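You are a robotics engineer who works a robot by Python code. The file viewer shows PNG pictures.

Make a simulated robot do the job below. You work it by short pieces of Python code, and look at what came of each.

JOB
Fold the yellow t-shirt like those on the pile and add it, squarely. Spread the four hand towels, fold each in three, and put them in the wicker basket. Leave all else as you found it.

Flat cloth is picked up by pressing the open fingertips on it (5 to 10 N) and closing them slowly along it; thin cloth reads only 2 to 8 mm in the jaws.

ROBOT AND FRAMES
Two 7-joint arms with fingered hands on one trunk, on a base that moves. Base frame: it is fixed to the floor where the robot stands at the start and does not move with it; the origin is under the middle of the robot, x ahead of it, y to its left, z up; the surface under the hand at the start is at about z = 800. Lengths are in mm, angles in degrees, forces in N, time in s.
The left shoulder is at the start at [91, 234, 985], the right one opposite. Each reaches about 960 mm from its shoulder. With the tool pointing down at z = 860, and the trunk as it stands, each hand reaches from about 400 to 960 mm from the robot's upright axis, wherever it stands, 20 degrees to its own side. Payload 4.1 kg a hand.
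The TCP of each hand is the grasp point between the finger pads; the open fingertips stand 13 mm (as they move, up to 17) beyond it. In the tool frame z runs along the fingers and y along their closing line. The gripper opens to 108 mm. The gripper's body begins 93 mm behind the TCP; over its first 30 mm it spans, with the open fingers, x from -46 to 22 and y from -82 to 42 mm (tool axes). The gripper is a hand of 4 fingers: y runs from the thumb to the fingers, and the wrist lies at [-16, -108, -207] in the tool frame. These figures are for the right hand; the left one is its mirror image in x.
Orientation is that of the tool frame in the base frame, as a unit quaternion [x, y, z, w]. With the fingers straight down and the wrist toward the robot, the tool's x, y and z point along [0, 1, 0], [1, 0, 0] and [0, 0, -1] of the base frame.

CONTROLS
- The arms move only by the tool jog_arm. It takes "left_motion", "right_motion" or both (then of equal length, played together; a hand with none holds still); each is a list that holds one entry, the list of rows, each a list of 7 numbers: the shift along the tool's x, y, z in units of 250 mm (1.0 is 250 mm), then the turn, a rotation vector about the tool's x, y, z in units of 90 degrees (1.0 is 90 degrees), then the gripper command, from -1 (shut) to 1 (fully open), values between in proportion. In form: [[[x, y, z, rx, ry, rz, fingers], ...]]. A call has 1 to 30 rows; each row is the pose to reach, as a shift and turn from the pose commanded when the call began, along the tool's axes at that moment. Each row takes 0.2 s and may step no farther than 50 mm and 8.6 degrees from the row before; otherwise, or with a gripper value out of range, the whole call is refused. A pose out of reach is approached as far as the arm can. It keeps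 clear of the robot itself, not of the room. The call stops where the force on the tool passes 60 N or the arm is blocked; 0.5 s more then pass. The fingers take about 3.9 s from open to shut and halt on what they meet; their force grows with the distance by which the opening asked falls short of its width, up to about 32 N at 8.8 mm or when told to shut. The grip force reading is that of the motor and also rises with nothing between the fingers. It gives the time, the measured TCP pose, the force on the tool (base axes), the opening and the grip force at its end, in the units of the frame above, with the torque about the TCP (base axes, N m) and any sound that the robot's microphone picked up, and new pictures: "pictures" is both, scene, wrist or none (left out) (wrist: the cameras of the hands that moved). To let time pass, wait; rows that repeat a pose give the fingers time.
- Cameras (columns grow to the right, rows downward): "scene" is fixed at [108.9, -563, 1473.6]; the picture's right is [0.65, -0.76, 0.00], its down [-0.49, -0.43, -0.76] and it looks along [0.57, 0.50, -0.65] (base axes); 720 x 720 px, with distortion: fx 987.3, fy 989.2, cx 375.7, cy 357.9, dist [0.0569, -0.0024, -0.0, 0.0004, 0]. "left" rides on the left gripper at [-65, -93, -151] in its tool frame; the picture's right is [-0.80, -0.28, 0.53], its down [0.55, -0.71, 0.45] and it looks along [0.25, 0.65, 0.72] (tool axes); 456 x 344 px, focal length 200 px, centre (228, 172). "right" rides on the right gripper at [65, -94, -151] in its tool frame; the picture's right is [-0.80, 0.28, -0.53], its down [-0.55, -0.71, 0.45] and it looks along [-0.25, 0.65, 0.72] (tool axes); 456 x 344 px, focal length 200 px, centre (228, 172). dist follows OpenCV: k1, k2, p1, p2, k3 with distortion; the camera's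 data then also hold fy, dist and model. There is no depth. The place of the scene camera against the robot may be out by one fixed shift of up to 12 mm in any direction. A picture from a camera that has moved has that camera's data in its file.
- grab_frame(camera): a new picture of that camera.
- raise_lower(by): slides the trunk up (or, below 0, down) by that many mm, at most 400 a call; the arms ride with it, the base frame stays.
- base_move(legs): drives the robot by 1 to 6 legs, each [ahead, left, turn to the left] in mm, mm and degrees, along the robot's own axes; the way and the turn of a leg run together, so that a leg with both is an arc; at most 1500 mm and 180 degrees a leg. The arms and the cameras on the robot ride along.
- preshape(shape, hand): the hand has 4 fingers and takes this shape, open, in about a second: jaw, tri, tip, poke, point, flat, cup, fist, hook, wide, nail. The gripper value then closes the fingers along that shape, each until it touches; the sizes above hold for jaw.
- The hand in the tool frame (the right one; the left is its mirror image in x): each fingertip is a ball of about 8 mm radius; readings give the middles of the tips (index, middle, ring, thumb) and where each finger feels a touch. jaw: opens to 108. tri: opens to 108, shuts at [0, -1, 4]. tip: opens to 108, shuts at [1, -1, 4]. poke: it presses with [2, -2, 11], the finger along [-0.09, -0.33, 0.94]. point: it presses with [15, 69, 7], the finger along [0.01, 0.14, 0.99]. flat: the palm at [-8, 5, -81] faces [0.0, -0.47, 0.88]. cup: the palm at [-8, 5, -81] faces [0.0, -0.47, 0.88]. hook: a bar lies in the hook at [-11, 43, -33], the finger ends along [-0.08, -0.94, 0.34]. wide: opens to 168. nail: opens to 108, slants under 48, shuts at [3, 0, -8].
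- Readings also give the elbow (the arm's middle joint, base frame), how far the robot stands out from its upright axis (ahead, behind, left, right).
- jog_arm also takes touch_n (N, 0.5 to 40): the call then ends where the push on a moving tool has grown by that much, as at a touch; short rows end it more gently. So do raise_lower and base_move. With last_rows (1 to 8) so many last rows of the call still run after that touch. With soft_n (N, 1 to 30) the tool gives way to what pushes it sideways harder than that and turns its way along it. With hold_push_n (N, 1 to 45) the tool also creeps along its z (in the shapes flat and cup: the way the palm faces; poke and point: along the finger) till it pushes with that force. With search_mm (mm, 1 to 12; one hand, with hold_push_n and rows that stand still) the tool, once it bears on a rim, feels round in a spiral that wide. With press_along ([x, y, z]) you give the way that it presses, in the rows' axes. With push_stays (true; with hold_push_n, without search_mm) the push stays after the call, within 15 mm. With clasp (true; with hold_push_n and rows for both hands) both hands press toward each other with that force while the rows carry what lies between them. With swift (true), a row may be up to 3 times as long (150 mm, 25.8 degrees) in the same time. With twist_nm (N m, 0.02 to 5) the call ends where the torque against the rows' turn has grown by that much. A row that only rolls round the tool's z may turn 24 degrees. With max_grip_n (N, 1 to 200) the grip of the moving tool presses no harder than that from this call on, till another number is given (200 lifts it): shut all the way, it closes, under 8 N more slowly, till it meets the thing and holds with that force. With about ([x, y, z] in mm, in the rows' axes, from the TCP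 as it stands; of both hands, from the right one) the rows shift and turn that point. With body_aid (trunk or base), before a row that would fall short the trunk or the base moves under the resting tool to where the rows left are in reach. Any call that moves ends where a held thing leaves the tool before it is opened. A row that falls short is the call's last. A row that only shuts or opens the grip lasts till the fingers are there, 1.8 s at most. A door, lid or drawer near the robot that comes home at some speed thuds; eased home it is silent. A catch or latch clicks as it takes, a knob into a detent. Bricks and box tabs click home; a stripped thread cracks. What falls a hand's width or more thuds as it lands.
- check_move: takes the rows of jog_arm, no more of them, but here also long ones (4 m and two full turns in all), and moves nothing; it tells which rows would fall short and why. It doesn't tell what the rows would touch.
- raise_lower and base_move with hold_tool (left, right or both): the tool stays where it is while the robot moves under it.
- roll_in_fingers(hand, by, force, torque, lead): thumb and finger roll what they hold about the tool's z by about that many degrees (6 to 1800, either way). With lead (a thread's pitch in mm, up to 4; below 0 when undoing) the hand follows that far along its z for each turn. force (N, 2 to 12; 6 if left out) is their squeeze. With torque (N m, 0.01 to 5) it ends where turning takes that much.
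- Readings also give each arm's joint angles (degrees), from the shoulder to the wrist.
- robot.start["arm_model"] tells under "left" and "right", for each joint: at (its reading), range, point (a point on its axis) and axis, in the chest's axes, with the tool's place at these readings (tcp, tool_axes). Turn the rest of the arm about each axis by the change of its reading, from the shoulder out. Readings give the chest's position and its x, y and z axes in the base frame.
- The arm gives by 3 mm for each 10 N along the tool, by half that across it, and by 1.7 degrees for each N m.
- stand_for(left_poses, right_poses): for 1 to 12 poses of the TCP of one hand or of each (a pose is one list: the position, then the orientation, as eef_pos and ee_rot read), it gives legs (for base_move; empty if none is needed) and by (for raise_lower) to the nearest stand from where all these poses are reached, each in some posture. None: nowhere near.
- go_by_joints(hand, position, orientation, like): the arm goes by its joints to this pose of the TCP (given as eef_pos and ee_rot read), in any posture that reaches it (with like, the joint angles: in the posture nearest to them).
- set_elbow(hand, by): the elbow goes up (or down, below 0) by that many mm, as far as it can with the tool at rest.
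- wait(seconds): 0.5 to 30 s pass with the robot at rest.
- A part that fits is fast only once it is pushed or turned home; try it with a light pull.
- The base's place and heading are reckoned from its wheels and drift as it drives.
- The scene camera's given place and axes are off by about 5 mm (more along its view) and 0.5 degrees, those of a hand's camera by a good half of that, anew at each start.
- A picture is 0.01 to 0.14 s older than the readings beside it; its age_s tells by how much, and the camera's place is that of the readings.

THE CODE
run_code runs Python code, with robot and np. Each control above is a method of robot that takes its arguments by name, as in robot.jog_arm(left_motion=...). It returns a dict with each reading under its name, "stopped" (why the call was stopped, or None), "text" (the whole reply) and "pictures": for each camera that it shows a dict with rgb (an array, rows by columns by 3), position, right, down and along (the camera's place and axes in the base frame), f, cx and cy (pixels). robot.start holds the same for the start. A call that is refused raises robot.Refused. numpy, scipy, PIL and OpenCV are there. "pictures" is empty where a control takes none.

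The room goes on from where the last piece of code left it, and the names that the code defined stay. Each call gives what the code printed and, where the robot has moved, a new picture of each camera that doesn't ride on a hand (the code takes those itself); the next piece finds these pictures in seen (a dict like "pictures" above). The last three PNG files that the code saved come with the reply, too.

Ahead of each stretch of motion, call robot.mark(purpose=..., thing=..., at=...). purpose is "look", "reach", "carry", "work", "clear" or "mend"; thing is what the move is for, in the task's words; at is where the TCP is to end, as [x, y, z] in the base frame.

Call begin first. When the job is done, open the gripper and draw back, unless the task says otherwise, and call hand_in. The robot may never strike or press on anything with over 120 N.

Request:
begin()

```text
The code runs in /workdir/runs/start0.
time: 0.0
left_eef_pos: [642.8, 94.6, 974.8]
left_ee_rot: [0.707, 0.707, 0.0, -0.001]
left_force: [0.0, 0.0, 0.0]
left_torque: [0.0, 0.0, 0.0]
left_grip_width: 107.5
left_finger_force: 0.0
left_shape: jaw
left_fingertips: [[-8.5, 60.6, 4.8], [9.8, 62.7, 4.1], [27.9, 61.7, -0.2], [6.3, -60.9, 2.1]]
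left_joint angles: [77.1, 38.1, -36.1, 113.2, 56.7, -115.5, 69.2]
left_elbow: [452.0, 365.0, 966.0]
right_eef_pos: [480.8, -461.2, 1013.1]
right_ee_rot: [0.708, 0.707, 0.001, -0.001]
right_force: [0.0, 0.0, 0.0]
right_torque: [0.0, 0.0, 0.0]
right_grip_width: 107.8
right_finger_force: 0.0
right_shape: jaw
right_fingertips: [[9.1, 61.2, 4.3], [-10.1, 62.4, 4.0], [-27.9, 61.9, 0.3], [-6.8, -60.7, 2.6]]
right_joint angles: [17.7, 94.2, 23.6, 124.3, 93.2, -92.1, 40.5]
right_elbow: [127.0, -616.0, 1022.0]
trunk travel left (down, up): [-475.0, 465.0]
robot x, y, heading: [0.6, -1.8, -0.5]
stands out: [720.0, 290.0, 440.0, 690.0]
chest position: [3.4, -1.4, 968.1]
chest axes: [[1.0, 0.0, -0.0035], [0.0, 1.0, 0.0015], [0.0035, -0.0015, 1.0]]
at 0 s; pictures: scene
```

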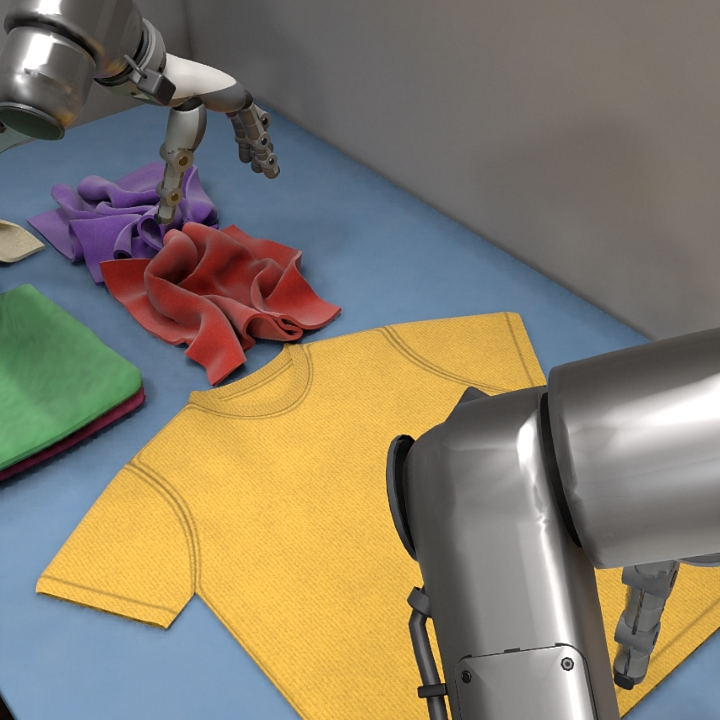

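```python
from PIL import Image
import json
print(robot.start.keys())
for c in ['left','right','scene']:
    r=robot.grab_frame(camera=c)
    p=r['pictures'][c]
    print(c,{k:v for k,v in p.items() if k!='rgb'})
    im=Image.fromarray(p['rgb'])
    if c!='scene': im=im.resize((im.width*2,im.height*2),Image.LANCZOS)
    im.save(f'{c}.png')
print(robot.start['arm_model'])
```

```text
dict_keys(['stopped', 'text', 'time', 'left_eef_pos', 'left_ee_rot', 'left_force', 'left_torque', 'left_grip_width', 'left_finger_force', 'left_shape', 'left_fingertips', 'left_joint angles', 'left_elbow', 'right_eef_pos', 'right_ee_rot', 'right_force', 'right_torque', 'right_grip_width', 'right_finger_force', 'right_shape', 'right_fingertips', 'right_joint angles', 'right_elbow', 'trunk travel left (down, up)', 'robot x, y, heading', 'stands out', 'chest position', 'chest axes', 'pictures', 'arm_model'])
left {'position': array([ 548.9,   29.7, 1126.4]), 'right': array([-0.2819, -0.7979, -0.5329]), 'down': array([-0.707 ,  0.5482, -0.4468]), 'along': array([ 0.6487,  0.2508, -0.7186]), 'f': 200.1, 'cx': 228.0, 'cy': 172.0, 'age_s': 0.048}
right {'position': array([ 386.8, -395.6, 1165.1]), 'right': array([ 0.283 , -0.7989,  0.5308]), 'down': array([-0.7055, -0.5483, -0.449 ]), 'along': array([ 0.6497, -0.2474, -0.7188]), 'f': 200.1, 'cx': 228.0, 'cy': 172.0, 'age_s': 0.033}
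scene {'position': array([ 108.9, -563. , 1473.6]), 'right': array([ 0.6534, -0.757 ,  0.    ]), 'down': array([-0.4936, -0.426 , -0.7582]), 'along': array([ 0.574 ,  0.4954, -0.652 ]), 'f': 987.3, 'cx': 375.7, 'cy': 357.9, 'fy': 989.2, 'dist': array([ 0.0569, -0.0024, -0.    ,  0.0004,  0.    ]), 'model': 'radial', 'age_s': 0.106}
{'left': {'at': [77.08, 38.12, -36.15, 113.15, 56.73, -115.46, 69.16], 'range': [[-66.0, 170.0], [-23.0, 147.0], [-147.0, 147.0], [2.0, 144.0], [-164.0, 164.0], [-115.0, 115.0], [-172.0, 172.0]], 'point': [[66.6, 167.1, 0.3], [87.7, 235.7, 16.4], [192.3, 282.0, 5.9], [448.5, 366.5, -1.3], [479.2, 279.9, 59.7], [526.4, 114.1, 217.5], [559.8, 114.0, 173.8]], 'axis': [[0.001, -0.9558, -0.2941], [0.2202, -0.2867, 0.9324], [-0.9107, -0.4029, 0.0912], [0.1523, -0.5328, -0.8324], [0.005, 0.8427, -0.5384], [-0.7428, -0.3573, -0.5662], [-0.6066, 0.0013, 0.795]], 'slides': [False, False, False, False, False, False, False], 'tcp': [635.9, 97.5, 11.2], 'tool_axes': [[-0.0005, 1.0, -0.002], [1.0, 0.0005, 0.0061], [0.0061, -0.002, -1.0]]}, 'right': {'at': [17.72, 94.2, 23.64, 124.31, 93.15, -92.09, 40.52], 'range': [[-66.0, 170.0], [-23.0, 147.0], [-147.0, 147.0], [2.0, 144.0], [-164.0, 164.0], [-115.0, 115.0], [-172.0, 172.0]], 'point': [[66.6, -164.2, 0.8], [73.2, -237.5, 1.9], [81.0, -351.7, 11.7], [123.0, -614.7, 55.0], [199.6, -570.2, 120.5], [363.9, -474.1, 256.3], [397.3, -474.2, 212.6]], 'axis': [[-0.001, -0.9549, 0.2969], [-0.9515, -0.0904, -0.2941], [0.0681, -0.994, 0.0851], [-0.6563, 0.0196, 0.7542], [0.5823, 0.6489, 0.4898], [0.5152, -0.7606, 0.3951], [0.6073, -0.0014, -0.7945]], 'slides': [False, False, False, False, False, False, False], 'tcp': [473.6, -458.2, 50.0], 'tool_axes': [[0.0014, 1.0, -0.0007], [1.0, -0.0014, 0.0069], [0.0069, -0.0007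, -1.0]]}}
at 0 s; pictures: left.png, right.png, scene.png
```

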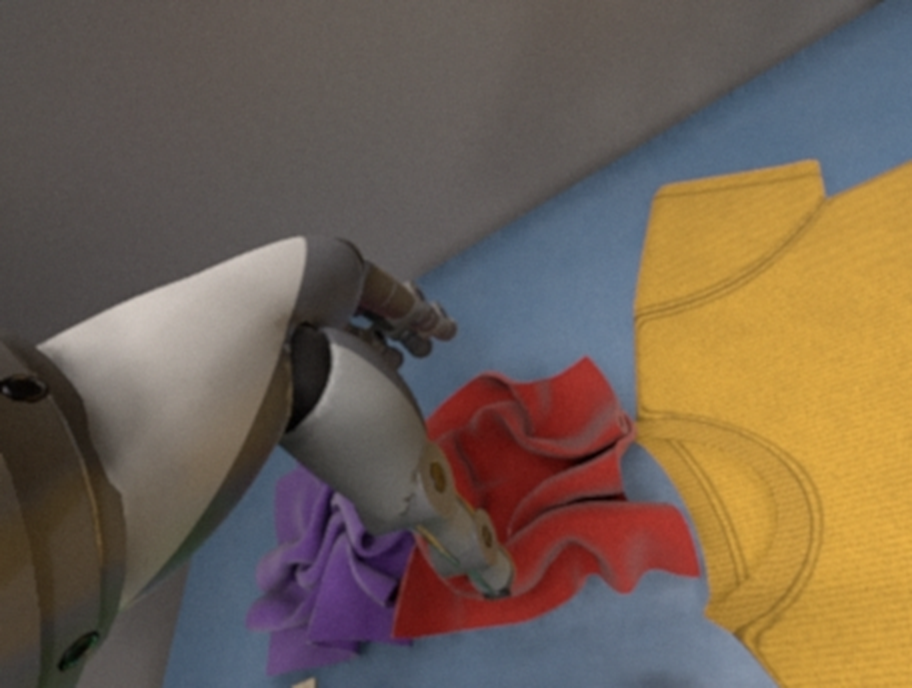

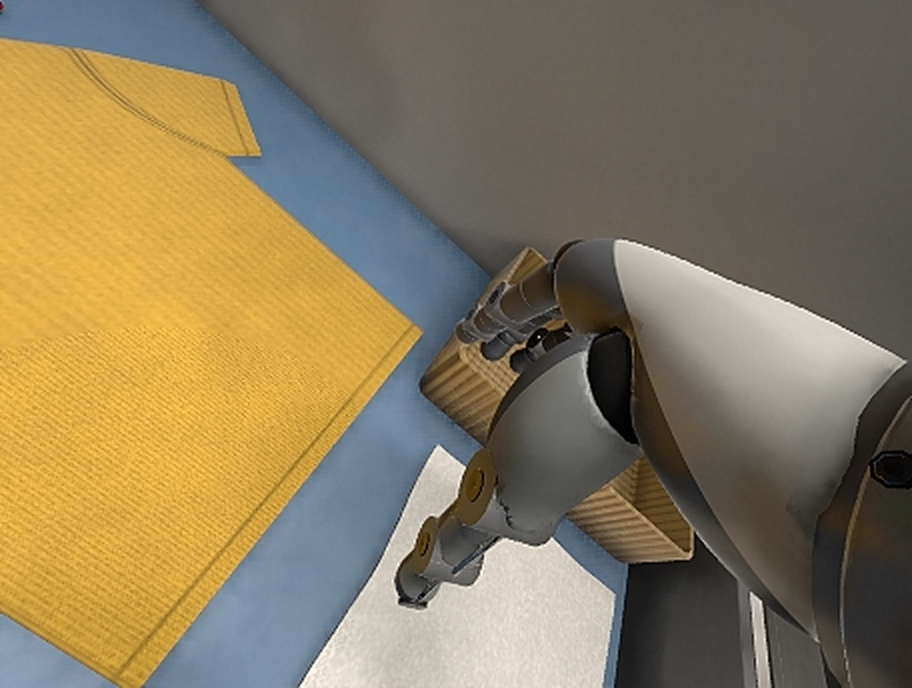

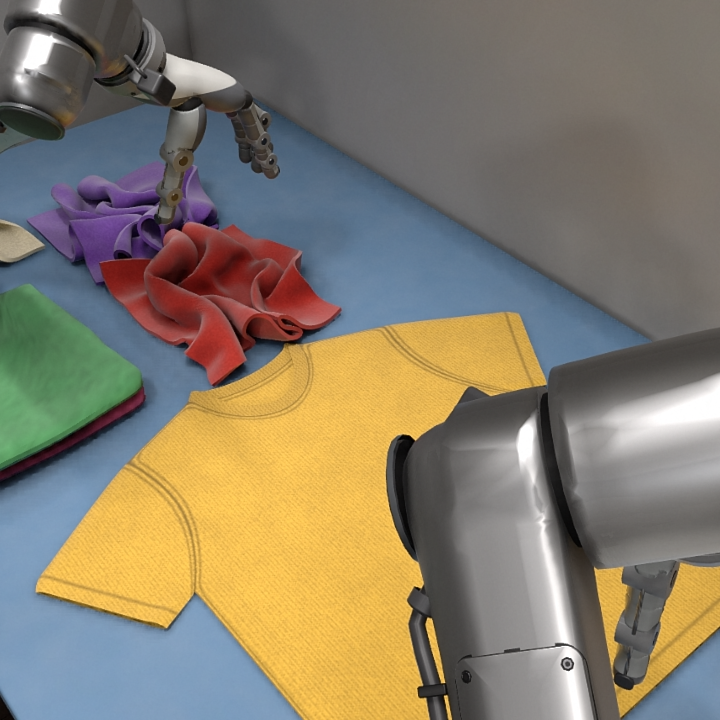

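```python
import cv2
from scipy.spatial.transform import Rotation as Rot
from PIL import ImageDraw
def proj(p,P):
    P=np.asarray(P,float); d=P-p['position']
    z=d@p['along']; x=d@p['right']/z; y=d@p['down']/z
    if 'dist' in p:
        k1,k2,p1,p2,k3=p['dist']; r2=x*x+y*y
        g=1+k1*r2+k2*r2**2+k3*r2**3
        x,y=x*g+2*p1*x*y+p2*(r2+2*x*x), y*g+p1*(r2+2*y*y)+2*p2*x*y
    u=p['f']*x+p['cx']; v=p.get('fy',p['f'])*y+p['cy']
    return np.stack([u,v,z],-1)
def ray(p,u,v):
    x=(u-p['cx'])/p['f']; y=(v-p['cy'])/p.get('fy',p['f'])
    if 'dist' in p:
        k1,k2,p1,p2,k3=p['dist']; x0,y0=x,y
        for i in range(10):
            r2=x*x+y*y; g=1+k1*r2+k2*r2**2
            x=(x0-2*p1*x*y-p2*(r2+2*x*x))/g; y=(y0-p1*(r2+2*y*y)-2*p2*x*y)/g
    d=p['along']+x*p['right']+y*p['down']
    return d/np.linalg.norm(d)
def unp(p,u,v,z=800):
    d=ray(p,u,v); return p['position']+d*(z-p['position'][2])/d[2]
def tri(obs):
    A=np.zeros((3,3)); b=np.zeros(3)
    for p,u,v in obs:
        d=ray(p,u,v); M=np.eye(3)-np.outer(d,d); A+=M; b+=M@p['position']
    X=np.linalg.solve(A,b)
    return X,[float(np.linalg.norm(np.cross(X-p['position'],ray(p,u,v)))) for p,u,v in obs]
def ortho(p,xr=(200,1200),yr=(-900,900),z=800,s=0.6,grid=100,raw=False):
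    # image up = +x, left = +y
    H=int((xr[1]-xr[0])*s); W=int((yr[1]-yr[0])*s)
    X=xr[1]-(np.arange(H)+.5)/s; Y=yr[1]-(np.arange(W)+.5)/s
    XX,YY=np.meshgrid(X,Y,indexing='ij')
    P=np.stack([XX,YY,np.full_like(XX,z)],-1)
    q=proj(p,P)
    u=q[...,0].astype(np.float32); v=q[...,1].astype(np.float32)
    bad=(q[...,2]<=0)
    d=P-p['position']; bad|=(q[...,2]/np.linalg.norm(d,axis=-1)<0.5)
    u[bad]=-10
    im=cv2.remap(np.ascontiguousarray(p['rgb']),u,v,cv2.INTER_CUBIC)
    if raw: return im
    return gridim(im,xr,yr,s,grid)
def gridim(im,xr,yr,s,grid):
    I=Image.fromarray(im); D=ImageDraw.Draw(I,'RGBA')
    H,W=im.shape[:2]
    if grid:
        for x in np.arange(np.ceil(xr[0]/grid)*grid,xr[1]+1,grid):
            r=(xr[1]-x)*s; D.line([(0,r),(W,r)],fill=(255,255,255,70)); D.text((2,r-11),str(int(x)),fill=(0,255,255,255))
        for y in np.arange(np.ceil(yr[0]/grid)*grid,yr[1]+1,grid):
            c=(yr[1]-y)*s; D.line([(c,0),(c,H)],fill=(255,255,255,70)); D.text((c+2,2),str(int(y)),fill=(0,255,255,255))
    return I
def grab(c): return robot.grab_frame(camera=c)['pictures'][c]
P0={c:grab(c) for c in ['left','right','scene']}
for c in P0: ortho(P0[c]).save(f'o_{c}.png')
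```

```text
at 0 s; pictures: o_left.png, o_right.png, o_scene.png
```

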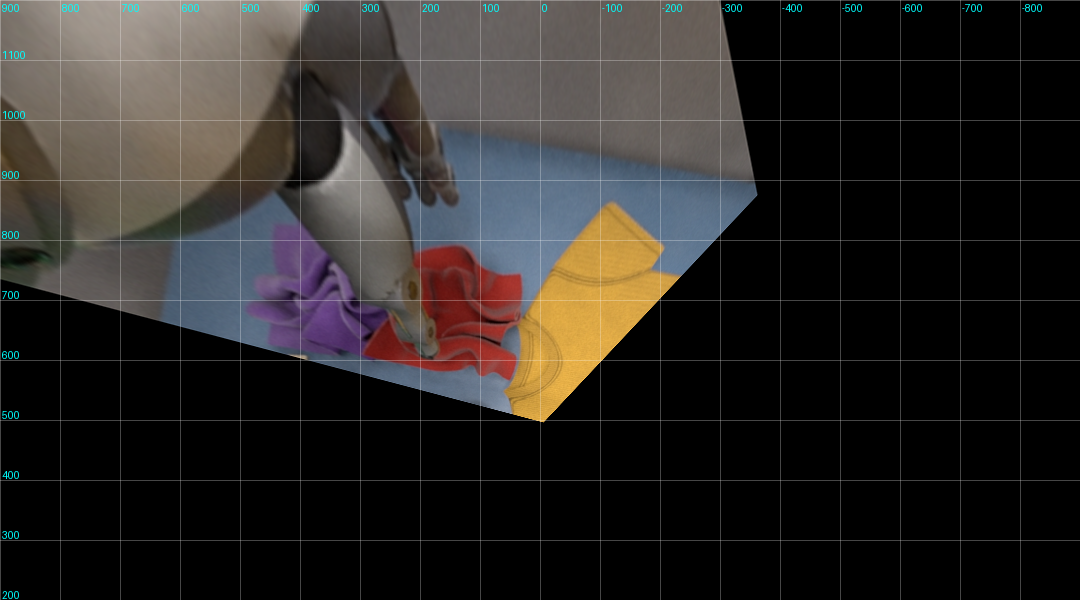

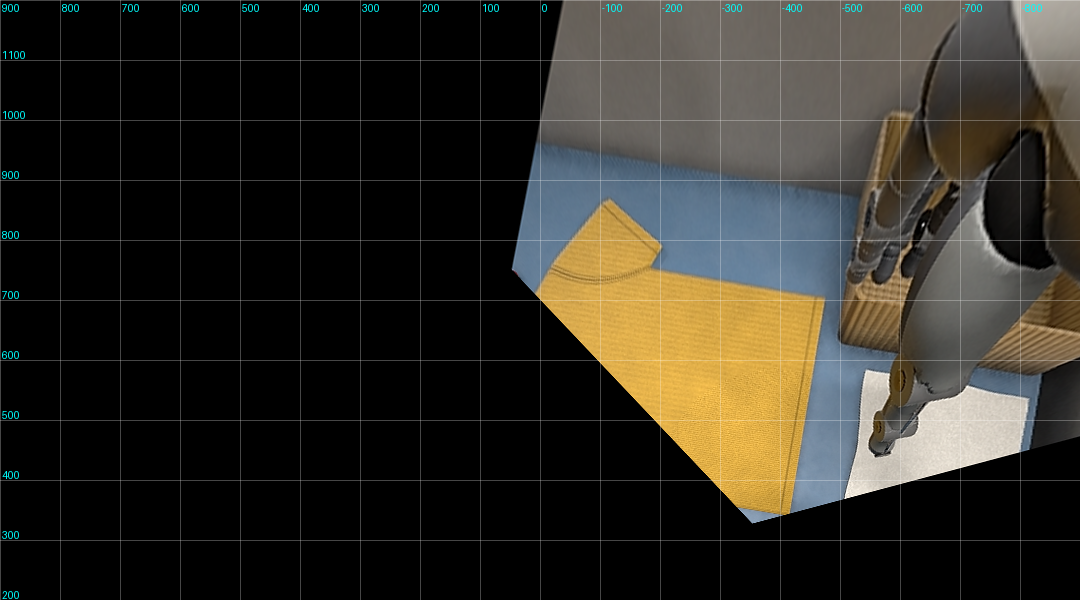

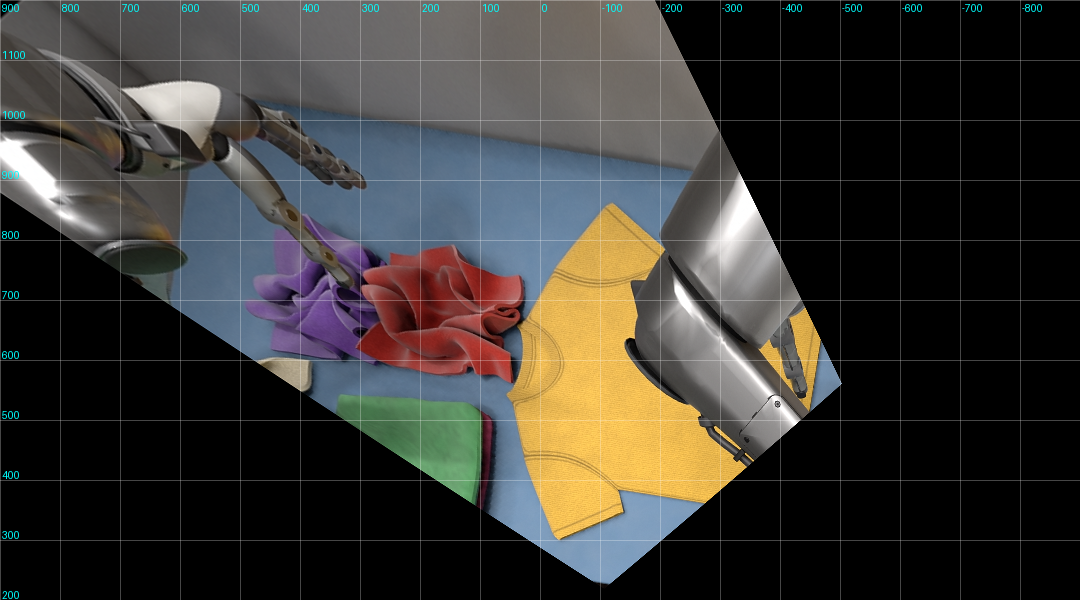

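```python
from scipy.optimize import least_squares
AM=robot.start['arm_model']
def fk(h,q):
    m=AM[h]; R=np.eye(3); t=np.zeros(3); pts=[]; axs=[]
    for i in range(7):
        a=np.array(m['axis'][i]); a=a/np.linalg.norm(a); p=np.array(m['point'][i])
        pts.append(R@p+t); axs.append(R@a)
        Ri=Rot.from_rotvec(a*np.radians(q[i]-m['at'][i])).as_matrix()
        t=R@(p-Ri@p)+t; R=R@Ri
    T=np.array(m['tool_axes']).T
    return R@np.array(m['tcp'])+t, R@T, np.array(pts), np.array(axs)
R0=np.array([[0,1,0],[1,0,0],[0,0,-1.]]).T
def Rz(a): return Rot.from_euler('z',a,degrees=True).as_matrix()
def ori(yaw=0,pitch=0,roll=0):
    # yaw about vertical; pitch>0: fingers point away from the wrist (forward); roll about tool y
    return Rz(yaw)@R0@Rot.from_euler('x',-pitch,degrees=True).as_matrix()@Rot.from_euler('y',roll,degrees=True).as_matrix()
def ik(h,p,R,q0,iters=60):
    lo=np.array([r[0] for r in AM[h]['range']])+3; hi=np.array([r[1] for r in AM[h]['range']])-3
    q=np.clip(np.array(q0,float),lo,hi)
    for it in range(iters):
        P,Rr,pts,axs=fk(h,q)
        e=np.r_[p-P,200*Rot.from_matrix(R@Rr.T).as_rotvec()]
        if np.linalg.norm(e)<0.5: break
        J=np.vstack([np.cross(axs,P-pts).T,200*axs.T])
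        act=np.ones(7,bool)
        for k in range(3):
            Ja=J*act
            dq=np.degrees(Ja.T@np.linalg.solve(Ja@Ja.T+400*np.eye(6),e))
            bad=((q<=lo+1e-6)&(dq<0))|((q>=hi-1e-6)&(dq>0))
            if not bad.any(): break
            act&=~bad
        s=min(1,15/max(np.abs(dq).max(),1e-9))
        q=np.clip(q+s*dq,lo,hi)
    return q,np.linalg.norm(e)
print(ori(0,20)[:,2])
import time
t=time.time()
qn={'left':AM['left']['at'],'right':AM['right']['at']}
qs=[60,50,-10,110,70,-90,50]
for dz in [0,150,250,350]:
  for yaw in [0,45,90]:
    print('dz',dz,'yaw',yaw,'right hand; rows x 300..1000, cols y -600..300')
    s=''
    for x in range(300,1001,100):
        s+=f'{x}:'
        for y in range(-600,301,100):
            ok=False
            for q0 in (qs,qn['right']):
                q,e=ik('right',np.array([x,y,812-968-dz]),ori(yaw),q0,30)
                if e<3: ok=True;break
            s+='#' if ok else '.'
        s+='  '
    print(s)
print(time.time()-t)
```

```text
[ 0.34202014  0.         -0.93969262]
dz 0 yaw 0 right hand; rows x 300..1000, cols y -600..300
300:#.......##  400:##.....###  500:###...####  600:##########  700:##########  800:########..  900:..####....  1000:..........  
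dz 0 yaw 45 right hand; rows x 300..1000, cols y -600..300
300:##......##  400:###....###  500:##########  600:##########  700:##########  800:..#######.  900:..........  1000:..........  
dz 0 yaw 90 right hand; rows x 300..1000, cols y -600..300
300:###.....##  400:####..####  500:##########  600:##########  700:..#######.  800:....##....  900:..........  1000:..........  
dz 150 yaw 0 right hand; rows x 300..1000, cols y -600..300
300:#......###  400:##...#.###  500:##########  600:##########  700:#########.  800:########..  900:...###....  1000:..........  
dz 150 yaw 45 right hand; rows x 300..1000, cols y -600..300
300:##.....###  400:###...####  500:##########  600:##########  700:##########  800:..######..  900:..........  1000:..........  
dz 150 yaw 90 right hand; rows x 300..1000, cols y -600..300
300:###....###  400:##########  500:##########  600:##########  700:..#######.  800:..........  900:..........  1000:..........  
dz 250 yaw 0 right hand; rows x 300..1000, cols y -600..300
300:###..####.  400:##########  500:##########  600:##########  700:#########.  800:.#######..  900:..........  1000:..........  
dz 250 yaw 45 right hand; rows x 300..1000, cols y -600..300
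300:####..####  400:##########  500:##########  600:##########  700:.########.  800:..######..  900:..........  1000:..........  
dz 250 yaw 90 right hand; rows x 300..1000, cols y -600..300
300:####..####  400:##########  500:##########  600:.#########  700:..######..  800:..........  900:..........  1000:..........  
dz 350 yaw 0 right hand; rows x 300..1000, cols y -600..300
300:#########.  400:##########  500:##########  600:#########.  700:#########.  800:..#####...  900:..........  1000:..........  
dz 350 yaw 45 right hand; rows x 300..1000, cols y -600..300
300:##########  400:##########  500:##########  600:##########  700:.########.  800:....##....  900:..........  1000:..........  
dz 350 yaw 90 right hand; rows x 300..1000, cols y -600..300
300:##########  400:##########  500:##########  600:.########.  700:...####...  800:..........  900:..........  1000:..........  
13.68807578086853
at 0 s; pictures: none, as the robot has not moved
```

```python
TH=-8.9
def W(u,v,z=None):
    c,s=np.cos(np.radians(TH)),np.sin(np.radians(TH))
    return np.array([c*u-s*v,s*u+c*v]+([z] if z is not None else []))
def T(P):
    c,s=np.cos(np.radians(TH)),np.sin(np.radians(TH))
    return np.array([c*P[0]+s*P[1],-s*P[0]+c*P[1]]+([P[2]] if len(P)>2 else []))
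def tortho(p,ur=(200,1000),vr=(-850,800),z=800,s=0.65,grid=100,raw=False):
    H=int((ur[1]-ur[0])*s); Wd=int((vr[1]-vr[0])*s)
    U=ur[1]-(np.arange(H)+.5)/s; V=vr[1]-(np.arange(Wd)+.5)/s
    UU,VV=np.meshgrid(U,V,indexing='ij')
    XY=W(UU,VV); P=np.stack([XY[0],XY[1],np.full_like(UU,z)],-1)
    q=proj(p,P); u=q[...,0].astype(np.float32); v=q[...,1].astype(np.float32)
    d=P-p['position']; u[q[...,2]/np.linalg.norm(d,axis=-1)<0.5]=-10
    im=cv2.remap(np.ascontiguousarray(p['rgb']),u,v,cv2.INTER_CUBIC)
    return im if raw else gridim(im,ur,vr,s,grid)
def big(p,name,k=2):
    im=Image.fromarray(p['rgb']); im.resize((int(im.width*k),int(im.height*k)),Image.LANCZOS).save(name)
def show(r):
    print('t',r['time'],'stopped',r['stopped'])
    for h in ['left','right']:
        if h+'_eef_pos' in r:
            print(' ',h,'uvz',np.round(T(r[h+'_eef_pos']),1),'F',r[h+'_force'],'w',r[h+'_grip_width'],'gf',r[h+'_finger_force'],'q',np.round(r[h+'_joint angles']).astype(int),'elb',np.round(T(r[h+'_elbow'])))
robot.mark(purpose='look',thing='table with shirt, pile and towels',at=[643,95,1255])
r=robot.raise_lower(by=280); print(r['text'])
P1={c:grab(c) for c in ['left','right','scene']}
big(P1['left'],'l.png'); big(P1['right'],'r.png')
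```

```text
time: 3.9
left_eef_pos: [643.1, 94.6, 1253.4]
left_ee_rot: [0.707, 0.707, 0.0, -0.001]
left_force: [0.0, 1.1, -0.5]
left_torque: [-0.32, 0.1, 0.02]
left_grip_width: 107.5
left_finger_force: 0.1
left_shape: jaw
left_fingertips: [[-8.5, 60.6, 4.8], [9.8, 62.7, 4.1], [27.9, 61.7, -0.2], [6.3, -60.9, 2.1]]
left_joint angles: [76.9, 38.1, -36.1, 113.4, 56.7, -115.6, 69.2]
left_elbow: [452.0, 365.0, 1244.0]
right_eef_pos: [481.4, -461.1, 1292.4]
right_ee_rot: [0.708, 0.707, 0.001, -0.002]
right_force: [0.4, 0.7, 1.2]
right_torque: [-0.32, -0.04, -0.06]
right_grip_width: 107.8
right_finger_force: 0.1
right_shape: jaw
right_fingertips: [[9.1, 61.2, 4.3], [-10.1, 62.4, 4.0], [-27.9, 61.9, 0.3], [-6.8, -60.7, 2.6]]
right_joint angles: [17.7, 94.1, 23.7, 124.4, 93.2, -92.2, 40.7]
right_elbow: [127.0, -616.0, 1301.0]
trunk travel left (down, up): [-755.0, 185.0]
robot x, y, heading: [0.6, -1.8, -0.5]
stands out: [720.0, 290.0, 440.0, 690.0]
chest position: [4.6, -1.9, 1248.2]
chest axes: [[1.0, 0.0, -0.0037], [0.0, 1.0, 0.0015], [0.0037, -0.0015, 1.0]]
at 4 s; pictures: scene, l.png, r.png
```

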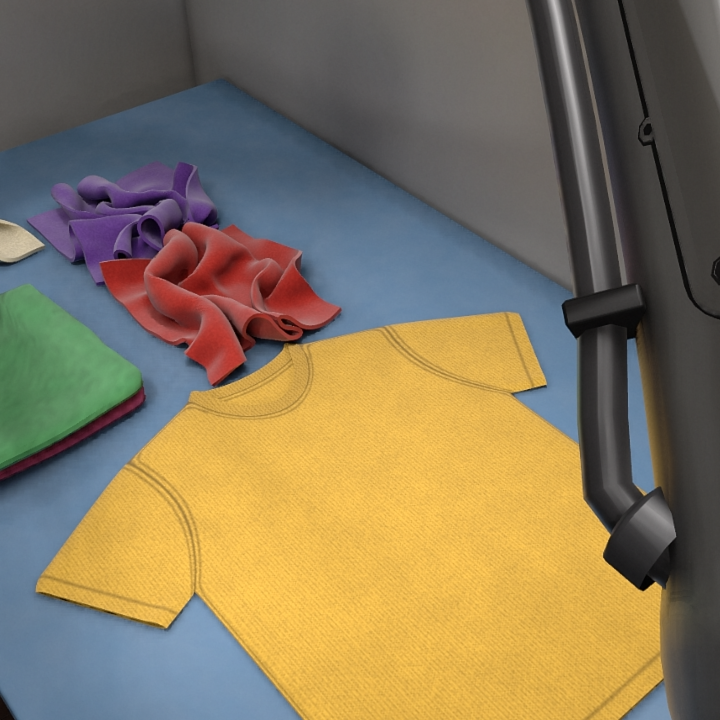

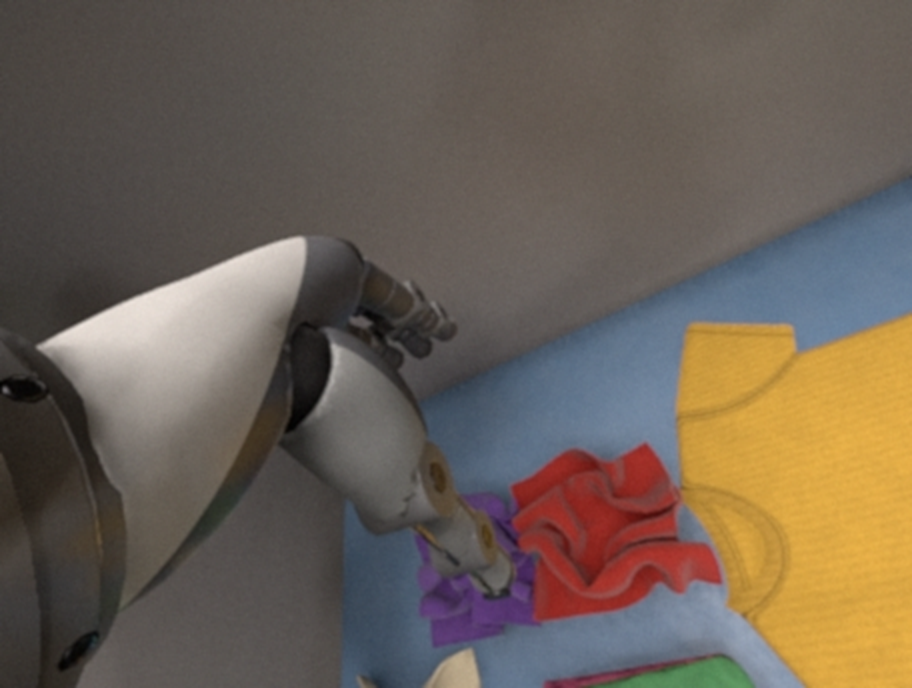

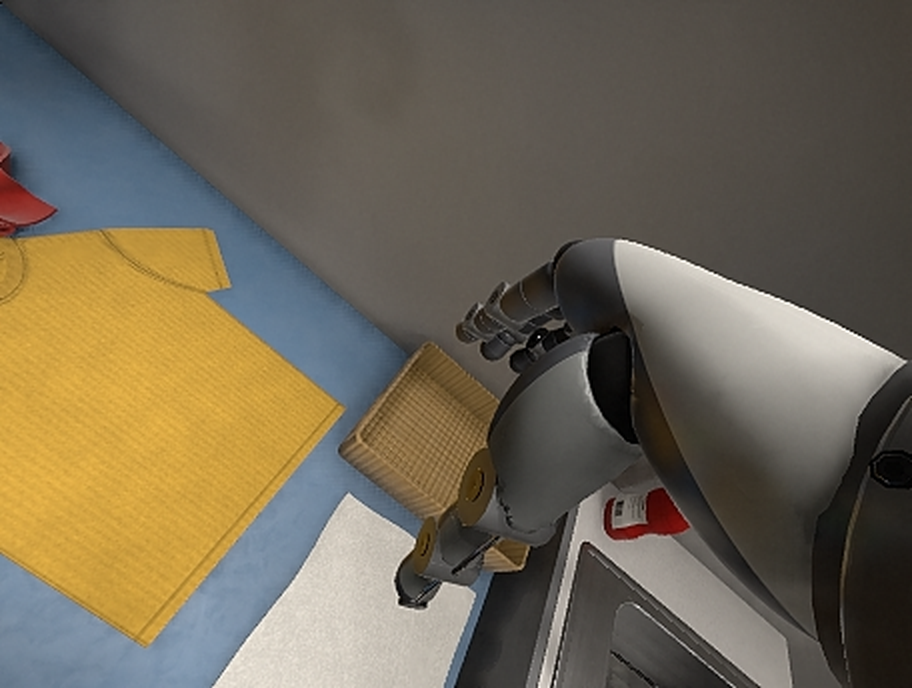

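```python
from scipy.interpolate import PchipInterpolator
from matplotlib.path import Path as MPath
```

```text
Traceback (most recent call last):
  File "code5", line 3, in <module>
    from matplotlib.path import Path as MPath
ModuleNotFoundError: No module named 'matplotlib'
at 4 s; pictures: none, as the robot has not moved
```

```python
from scipy.interpolate import PchipInterpolator
S={'r':r}
LAST={}
def upd(r):
    for k,v in r.items():
        if k not in('pictures','text'): LAST[k]=v
    return r
upd(r)
GR={'left':108.,'right':108.}
def tori(yaw=0,pitch=0,roll=0): return ori(yaw+TH,pitch,roll)
def cur(h):
    return np.array(LAST[h+'_eef_pos'],float),Rot.from_quat(LAST[h+'_ee_rot']).as_matrix()
def ypr(R):
    M=(Rz(-TH)@R)@R0.T
    # M = Rz(yaw) * Ry(-pitch) * Rx(roll)
    a=Rot.from_matrix(M).as_euler('ZYX',degrees=True)
    return np.array([a[0],-a[1],a[2]])
def state(h):
    p,R=cur(h); return np.r_[T(p),ypr(R),GR[h]]
def fill(h,keys):
    out=[state(h)]
    for k in keys:
        k=list(k)+[None]*(7-len(k))
        out.append(np.array([out[-1][i] if k[i] is None else k[i] for i in range(7)],float))
    return np.array(out)
def plan(L=None,R=None,step=40,astep=7,gstep=9,ease=True,linear=False,minrows=2):
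    K={h:fill(h,k) for h,k in (('left',L),('right',R)) if k}
    n=max(len(k) for k in K.values())
    for h in K:
        while len(K[h])<n: K[h]=np.vstack([K[h],K[h][-1]])
    c=np.zeros(n-1)
    st=np.broadcast_to(step,(n-1,)).astype(float)
    for h,k in K.items():
        d=np.diff(k,axis=0)
        ang=[np.degrees(Rot.from_matrix(tori(*k[i,3:6]).T@tori(*k[i+1,3:6])).magnitude()) for i in range(n-1)]
        c=np.maximum(c,np.max([np.linalg.norm(d[:,:3],axis=1)/st,np.array(ang)/astep,np.abs(d[:,6])/gstep],axis=0))
    c=np.maximum(c,0.3); t=np.r_[0,np.cumsum(c)]
    N=max(minrows,int(np.ceil(t[-1]+(1 if ease else 0))))
    while True:
        w=np.ones(N)
        if ease and N>=3: w[0]=w[-1]=0.5
        tt=np.cumsum(w)/w.sum()*t[-1]
        out={}; ok=True
        for h,k in K.items():
            if linear or n==2: q=np.stack([np.interp(tt,t,k[:,i]) for i in range(7)],1)
            else: q=PchipInterpolator(t,k)(tt)
            out[h]=q; qq=np.vstack([k[0],q])
            if np.linalg.norm(np.diff(qq[:,:3],axis=0),axis=1).max()>48: ok=False
            if max(np.degrees(Rot.from_matrix(tori(*qq[i,3:6]).T@tori(*qq[i+1,3:6])).magnitude()) for i in range(N))>8.3: ok=False
        if ok: return out
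        N+=1
def torows(h,q,ref=None):
    p,R=ref if ref is not None else cur(h); rows=[]
    for k in q:
        d=R.T@(W(*k[:3])-p)/250; rv=Rot.from_matrix(R.T@tori(*k[3:6])).as_rotvec()/(np.pi/2)
        rows.append([float(x) for x in np.r_[d,rv,np.clip(k[6]/54-1,-1,1)]])
    return rows
def run(Q,pictures='wrist',quiet=False,**kw):
    N=len(next(iter(Q.values()))); nch=int(np.ceil(N/30)); b=np.linspace(0,N,nch+1).round().astype(int)
    for i in range(nch):
        a={h+'_motion':[torows(h,q[b[i]:b[i+1]])] for h,q in Q.items()}
        r=upd(robot.jog_arm(**a,**kw))
        for h,q in Q.items(): GR[h]=q[b[i+1]-1][6]
        if r['stopped']: break
    S['r']=r
    if not quiet: show(r)
    return r
def go(L=None,R=None,step=40,astep=7,gstep=9,ease=True,linear=False,minrows=2,quiet=False,**kw):
    return run(plan(L,R,step,astep,gstep,ease,linear,minrows),quiet=quiet,**kw)
def chk(L=None,R=None,**kw):
    Q=plan(L,R,**kw); N=len(next(iter(Q.values())))
    idx=np.unique(np.linspace(0,N-1,min(N,30)).round().astype(int))
    r=robot.check_move(**{h+'_motion':[torows(h,q[idx])] for h,q in Q.items()})
    print(N,'rows:',r['text'])
def chest():
    return np.array(LAST['chest position']),np.array(LAST['chest axes']).T
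def tik(h,k,q0=None):
    cp,cR=chest()
    q,e=ik(h,cR.T@(W(*k[:3])-cp),cR.T@tori(*k[3:6]),LAST[h+'_joint angles'] if q0 is None else q0)
    pts=fk(h,q)[2]@cR.T+cp
    return q,e,T(pts[3]),T(pts[5])
CAMT={}
for h in ['left','right']:
    p,R=cur(h); c=P1[h]
    CAMT[h]={k:(R.T@(c[k]-p) if k=='position' else R.T@c[k]) for k in ['position','right','down','along']}
def vcam(h,k):
    p=W(*k[:3]); R=tori(*k[3:6]); c=CAMT[h]
    return dict(position=p+R@c['position'],right=R@c['right'],down=R@c['down'],along=R@c['along'],f=200.1,cx=228,cy=172)
poly=np.array([(0,330),(40,342),(200,270),(300,235),(345,240),(420,285),(458,325),(430,355),(410,385),(430,440),(455,490),(495,520),(515,590),(490,600),(440,572),(410,532),(370,532),(330,485),(285,450),(200,545),(125,610),(80,688),(0,688)])/2
MASK={'left':cv2.fillPoly(np.zeros((344,456),np.uint8),[poly.astype(np.int32)],1)}
MASK['right']=MASK['left'][:,::-1].copy()
def vis(h,k,pts):
    q=proj(vcam(h,k),np.array([W(*p) for p in pts]))
    u=q[:,0].round().astype(int); v=q[:,1].round().astype(int)
    ok=(u>3)&(u<452)&(v>3)&(v<340)&(q[:,2]>0)
    ok[ok]=MASK[h][v[ok],u[ok]]==0
    return ok.mean()
def rect(u0,u1,v0,v1,z=810,n=7): return [(u,v,z) for u in np.linspace(u0,u1,n) for v in np.linspace(v0,v1,n)]
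print(state('left'),state('right'),ypr(tori(20,10,5)))
pile=rect(250,510,140,430,820)
res=[]
for u in [330,380,430,480]:
 for v in [200,260,320,380,440]:
  for z in [1000,1060,1120]:
   for yaw in [0,-30,-60]:
    for pit in [0,-15,-30]:
     k=[u,v,z,yaw,pit,0]; f=vis('left',k,pile)
     if f>0.97:
        q,e,el,wr=tik('left',k)
        if e<2: res.append((np.linalg.norm(vcam('left',k)['position']-W(380,290,820)),k,f,q.round(),el.round()))
res.sort(key=lambda x:x[0])
for x in res[:15]: print(x)
```

```text
[ 6.20721387e+02  1.92955253e+02  1.25340000e+03  8.90005731e+00
 -8.10406525e-02  8.10407335e-02  1.08000000e+02] [ 5.46940839e+02 -3.81070714e+02  1.29240000e+03  8.81918860e+00
 -8.11547115e-02  2.42892706e-01  1.08000000e+02] [20. 10.  5.]
(np.float64(360.3107030735862), [430, 380, 1000, -30, -30, 0], np.float64(0.9795918367346939), array([  36.,   61.,  -27.,  130.,   77., -104.,   23.]), array([ 184.,  582., 1123.]))
(np.float64(360.5714724677725), [480, 320, 1000, -60, -30, 0], np.float64(1.0), array([  48.,   54.,  -39.,  124.,   78., -102.,    0.]), array([ 259.,  544., 1131.]))
(np.float64(363.7168367901492), [430, 380, 1000, -60, -30, 0], np.float64(0.9795918367346939), array([  38.,   63.,  -30.,  130.,   81., -101.,   -5.]), array([ 190.,  584., 1136.]))
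(np.float64(365.925818310766), [480, 380, 1000, -60, -30, 0], np.float64(1.0), array([  44.,   59.,  -34.,  121.,   80., -101.,   -8.]), array([ 227.,  568., 1141.]))
(np.float64(366.67470042920473), [430, 380, 1000, -60, -15, 0], np.float64(1.0), array([ 27.,  66., -18., 131.,  85., -88., -12.]), array([ 135.,  600., 1127.]))
(np.float64(372.8865859976023), [380, 440, 1000, -30, -30, 0], np.float64(0.9795918367346939), array([ 23.,  71., -17., 133.,  80., -99.,  16.]), array([ 106.,  612., 1147.]))
(np.float64(378.45905734484364), [380, 440, 1000, -30, -15, 0], np.float64(0.9795918367346939), array([  8.,  72.,  -3., 137.,  77., -85.,  10.]), array([  42.,  614., 1133.]))
(np.float64(387.70347643607056), [430, 440, 1000, -60, -15, 0], np.float64(1.0), array([ 23.,  70., -13., 125.,  89., -87., -21.]), array([ 107.,  610., 1141.]))
(np.float64(390.287132114753), [430, 440, 1000, -60, 0, 0], np.float64(0.9795918367346939), array([ 12.,  69.,  -2., 123.,  97., -78., -31.]), array([  63.,  610., 1124.]))
(np.float64(400.16292069474065), [380, 440, 1000, -60, 0, 0], np.float64(1.0), array([  1.,  69.,   8., 129.,  99., -78., -31.]), array([  14.,  608., 1119.]))
(np.float64(414.0904352836916), [430, 320, 1060, -60, -15, 0], np.float64(0.9795918367346939), array([ 38.,  61., -19., 136.,  89., -96.,   1.]), array([ 194.,  582., 1134.]))
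(np.float64(415.88535894960626), [430, 380, 1060, -30, -15, 0], np.float64(0.9795918367346939), array([ 30.,  66., -12., 136.,  80., -95.,  22.]), array([ 143.,  601., 1138.]))
(np.float64(418.3125236977091), [430, 320, 1060, -60, -30, 0], np.float64(1.0), array([  48.,   57.,  -29.,  133.,   89., -109.,    8.]), array([ 248.,  559., 1150.]))
(np.float64(418.8536777502577), [430, 380, 1060, -60, 0, 0], np.float64(0.9795918367346939), array([ 20.,  67.,  -1., 131.,  97., -83., -17.]), array([ 102.,  606., 1125.]))
(np.float64(419.007438058393), [380, 380, 1060, 0, -30, 0], np.float64(0.9795918367346939), array([  35.,   73.,  -21.,  139.,   87., -104.,   57.]), array([ 145.,  613., 1186.]))
at 4 s; pictures: none, as the robot has not moved
```

```python
L=[[470,320,1010,-55,-28,0,108]]; Rr=[[440,-370,1080,10,-10,0,108]]
chk(L,Rr)
robot.mark(purpose='look',thing='pile of folded t-shirts',at=list(W(*L[0][:3])))
r=go(L,Rr)
P2={c:grab(c) for c in ['left','right','scene']}
big(P2['left'],'l.png',2.5); big(P2['right'],'r.png')
```

```text
11 rows: right hand would fall short: row 10, 11 (row 10: joint 1, 4 at its end (1 is at the shoulder); short by 13.0 mm and 0.0 degrees; another posture of the arm reaches the last pose; with body_aid the robot looks for a place from which the rows are in reach)
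left fingertips at the last pose, as now bent (base frame): [[528.0, 193.0, 980.0], [545.0, 201.0, 979.0], [562.0, 207.0, 983.0], [495.0, 296.0, 1039.0]]
right fingertips at the last pose, as now bent (base frame): [[435.0, -423.0, 1067.0], [437.0, -442.0, 1067.0], [438.0, -460.0, 1071.0], [316.0, -442.0, 1090.0]]
t 7.5 stopped None
  left uvz [ 476.3  313.7 1023.9] F [1.0, -2.0, 2.0] w 107.5 gf 0.0 q [ 56  63 -47 127  84 -90  11] elb [ 247.  572. 1199.]
  right uvz [ 451.5 -372.9 1103.3] F [-0.3, 0.5, 0.9] w 107.8 gf 0.1 q [-66  94  67 144  79 -62  47] elb [  97. -600. 1340.]
at 7 s; pictures: scene, l.png, r.png
```

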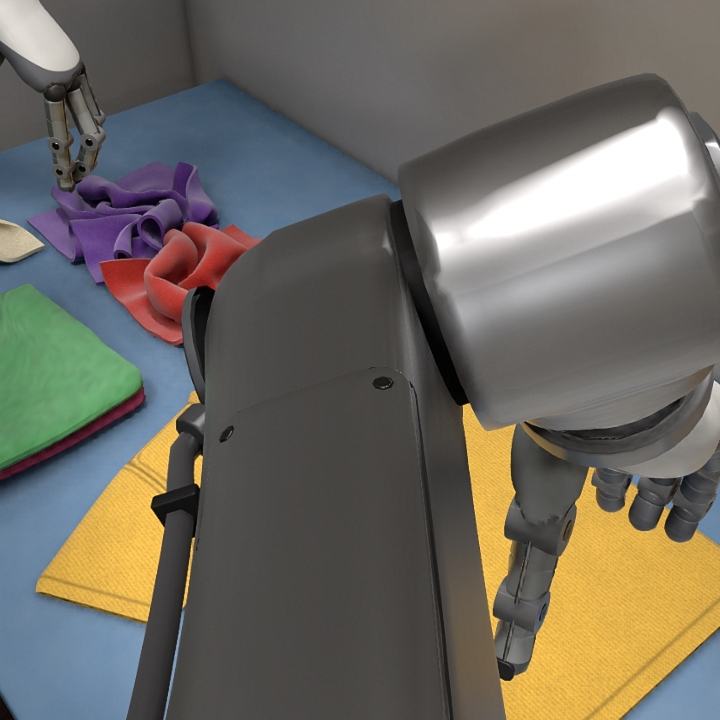

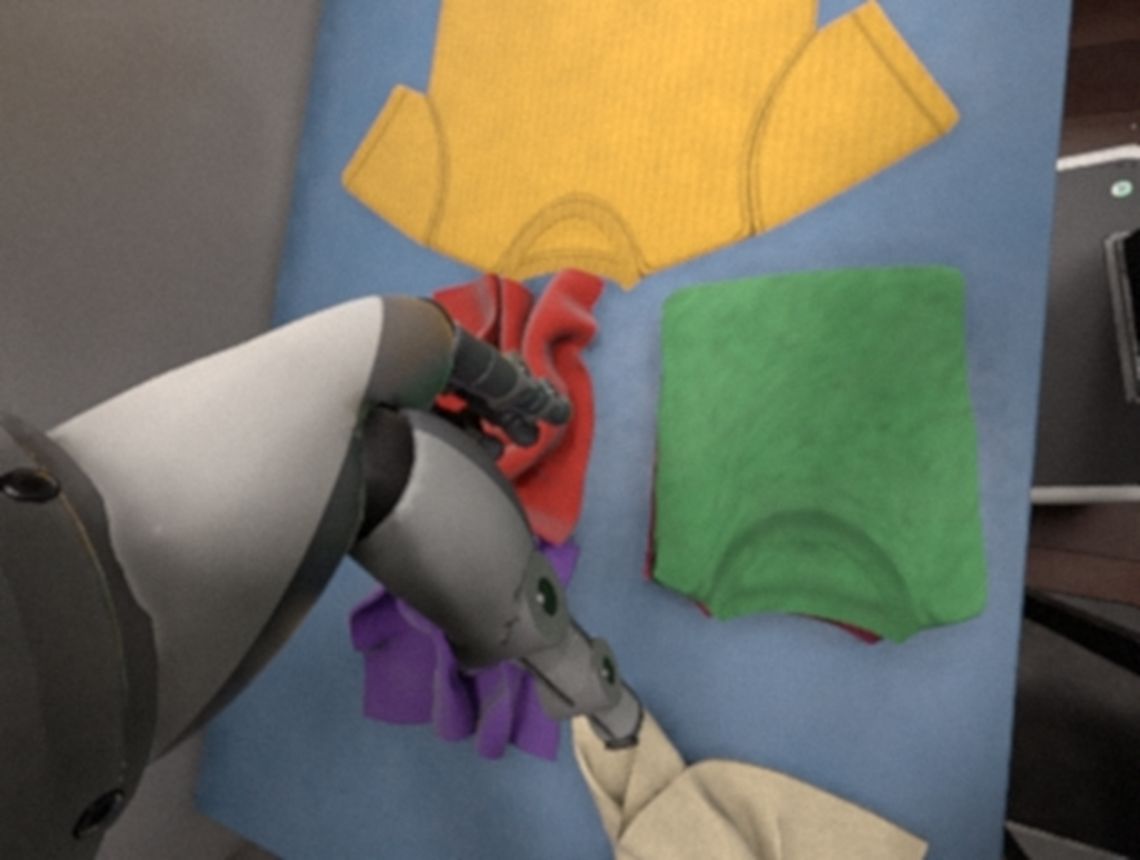

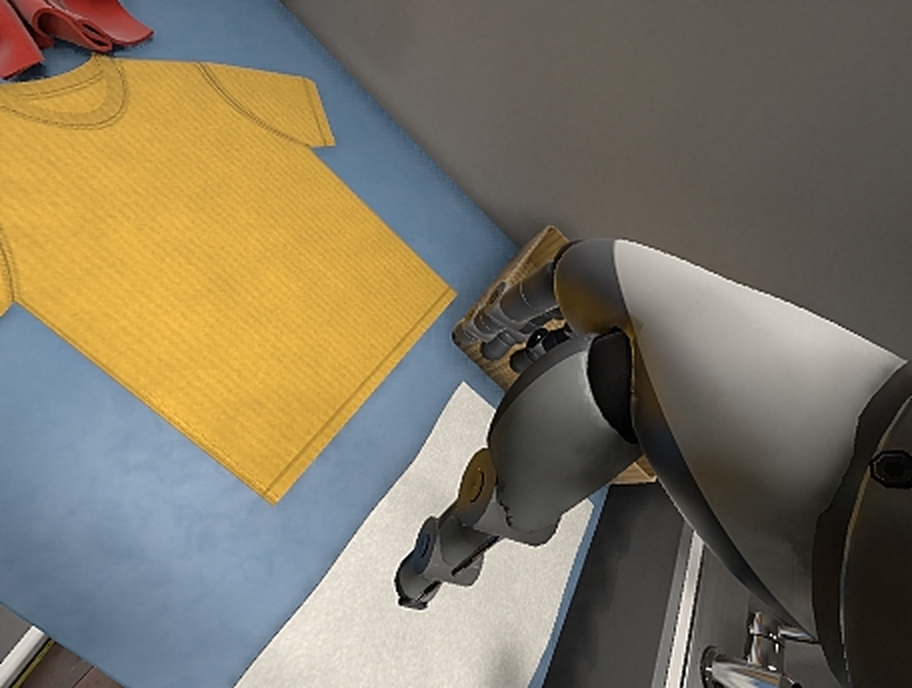

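```python
def crop(p,box,k,name,gamma=1.0):
    a=p['rgb']; im=Image.fromarray((255*(a/255.)**gamma).astype(np.uint8)).crop(box); im=im.resize((int(im.width*k),int(im.height*k)),Image.BICUBIC); im.save(name)
crop(P1['scene'],(0,260,240,500),4,'a.png',0.8)
crop(P2['left'],(240,90,420,270),5.5,'b.png',0.8)
tortho(P2['left'],(200,950),(-150,750),z=800,s=1.1,grid=50).save('c.png')
```

```text
at 7 s; pictures: a.png, b.png, c.png
```

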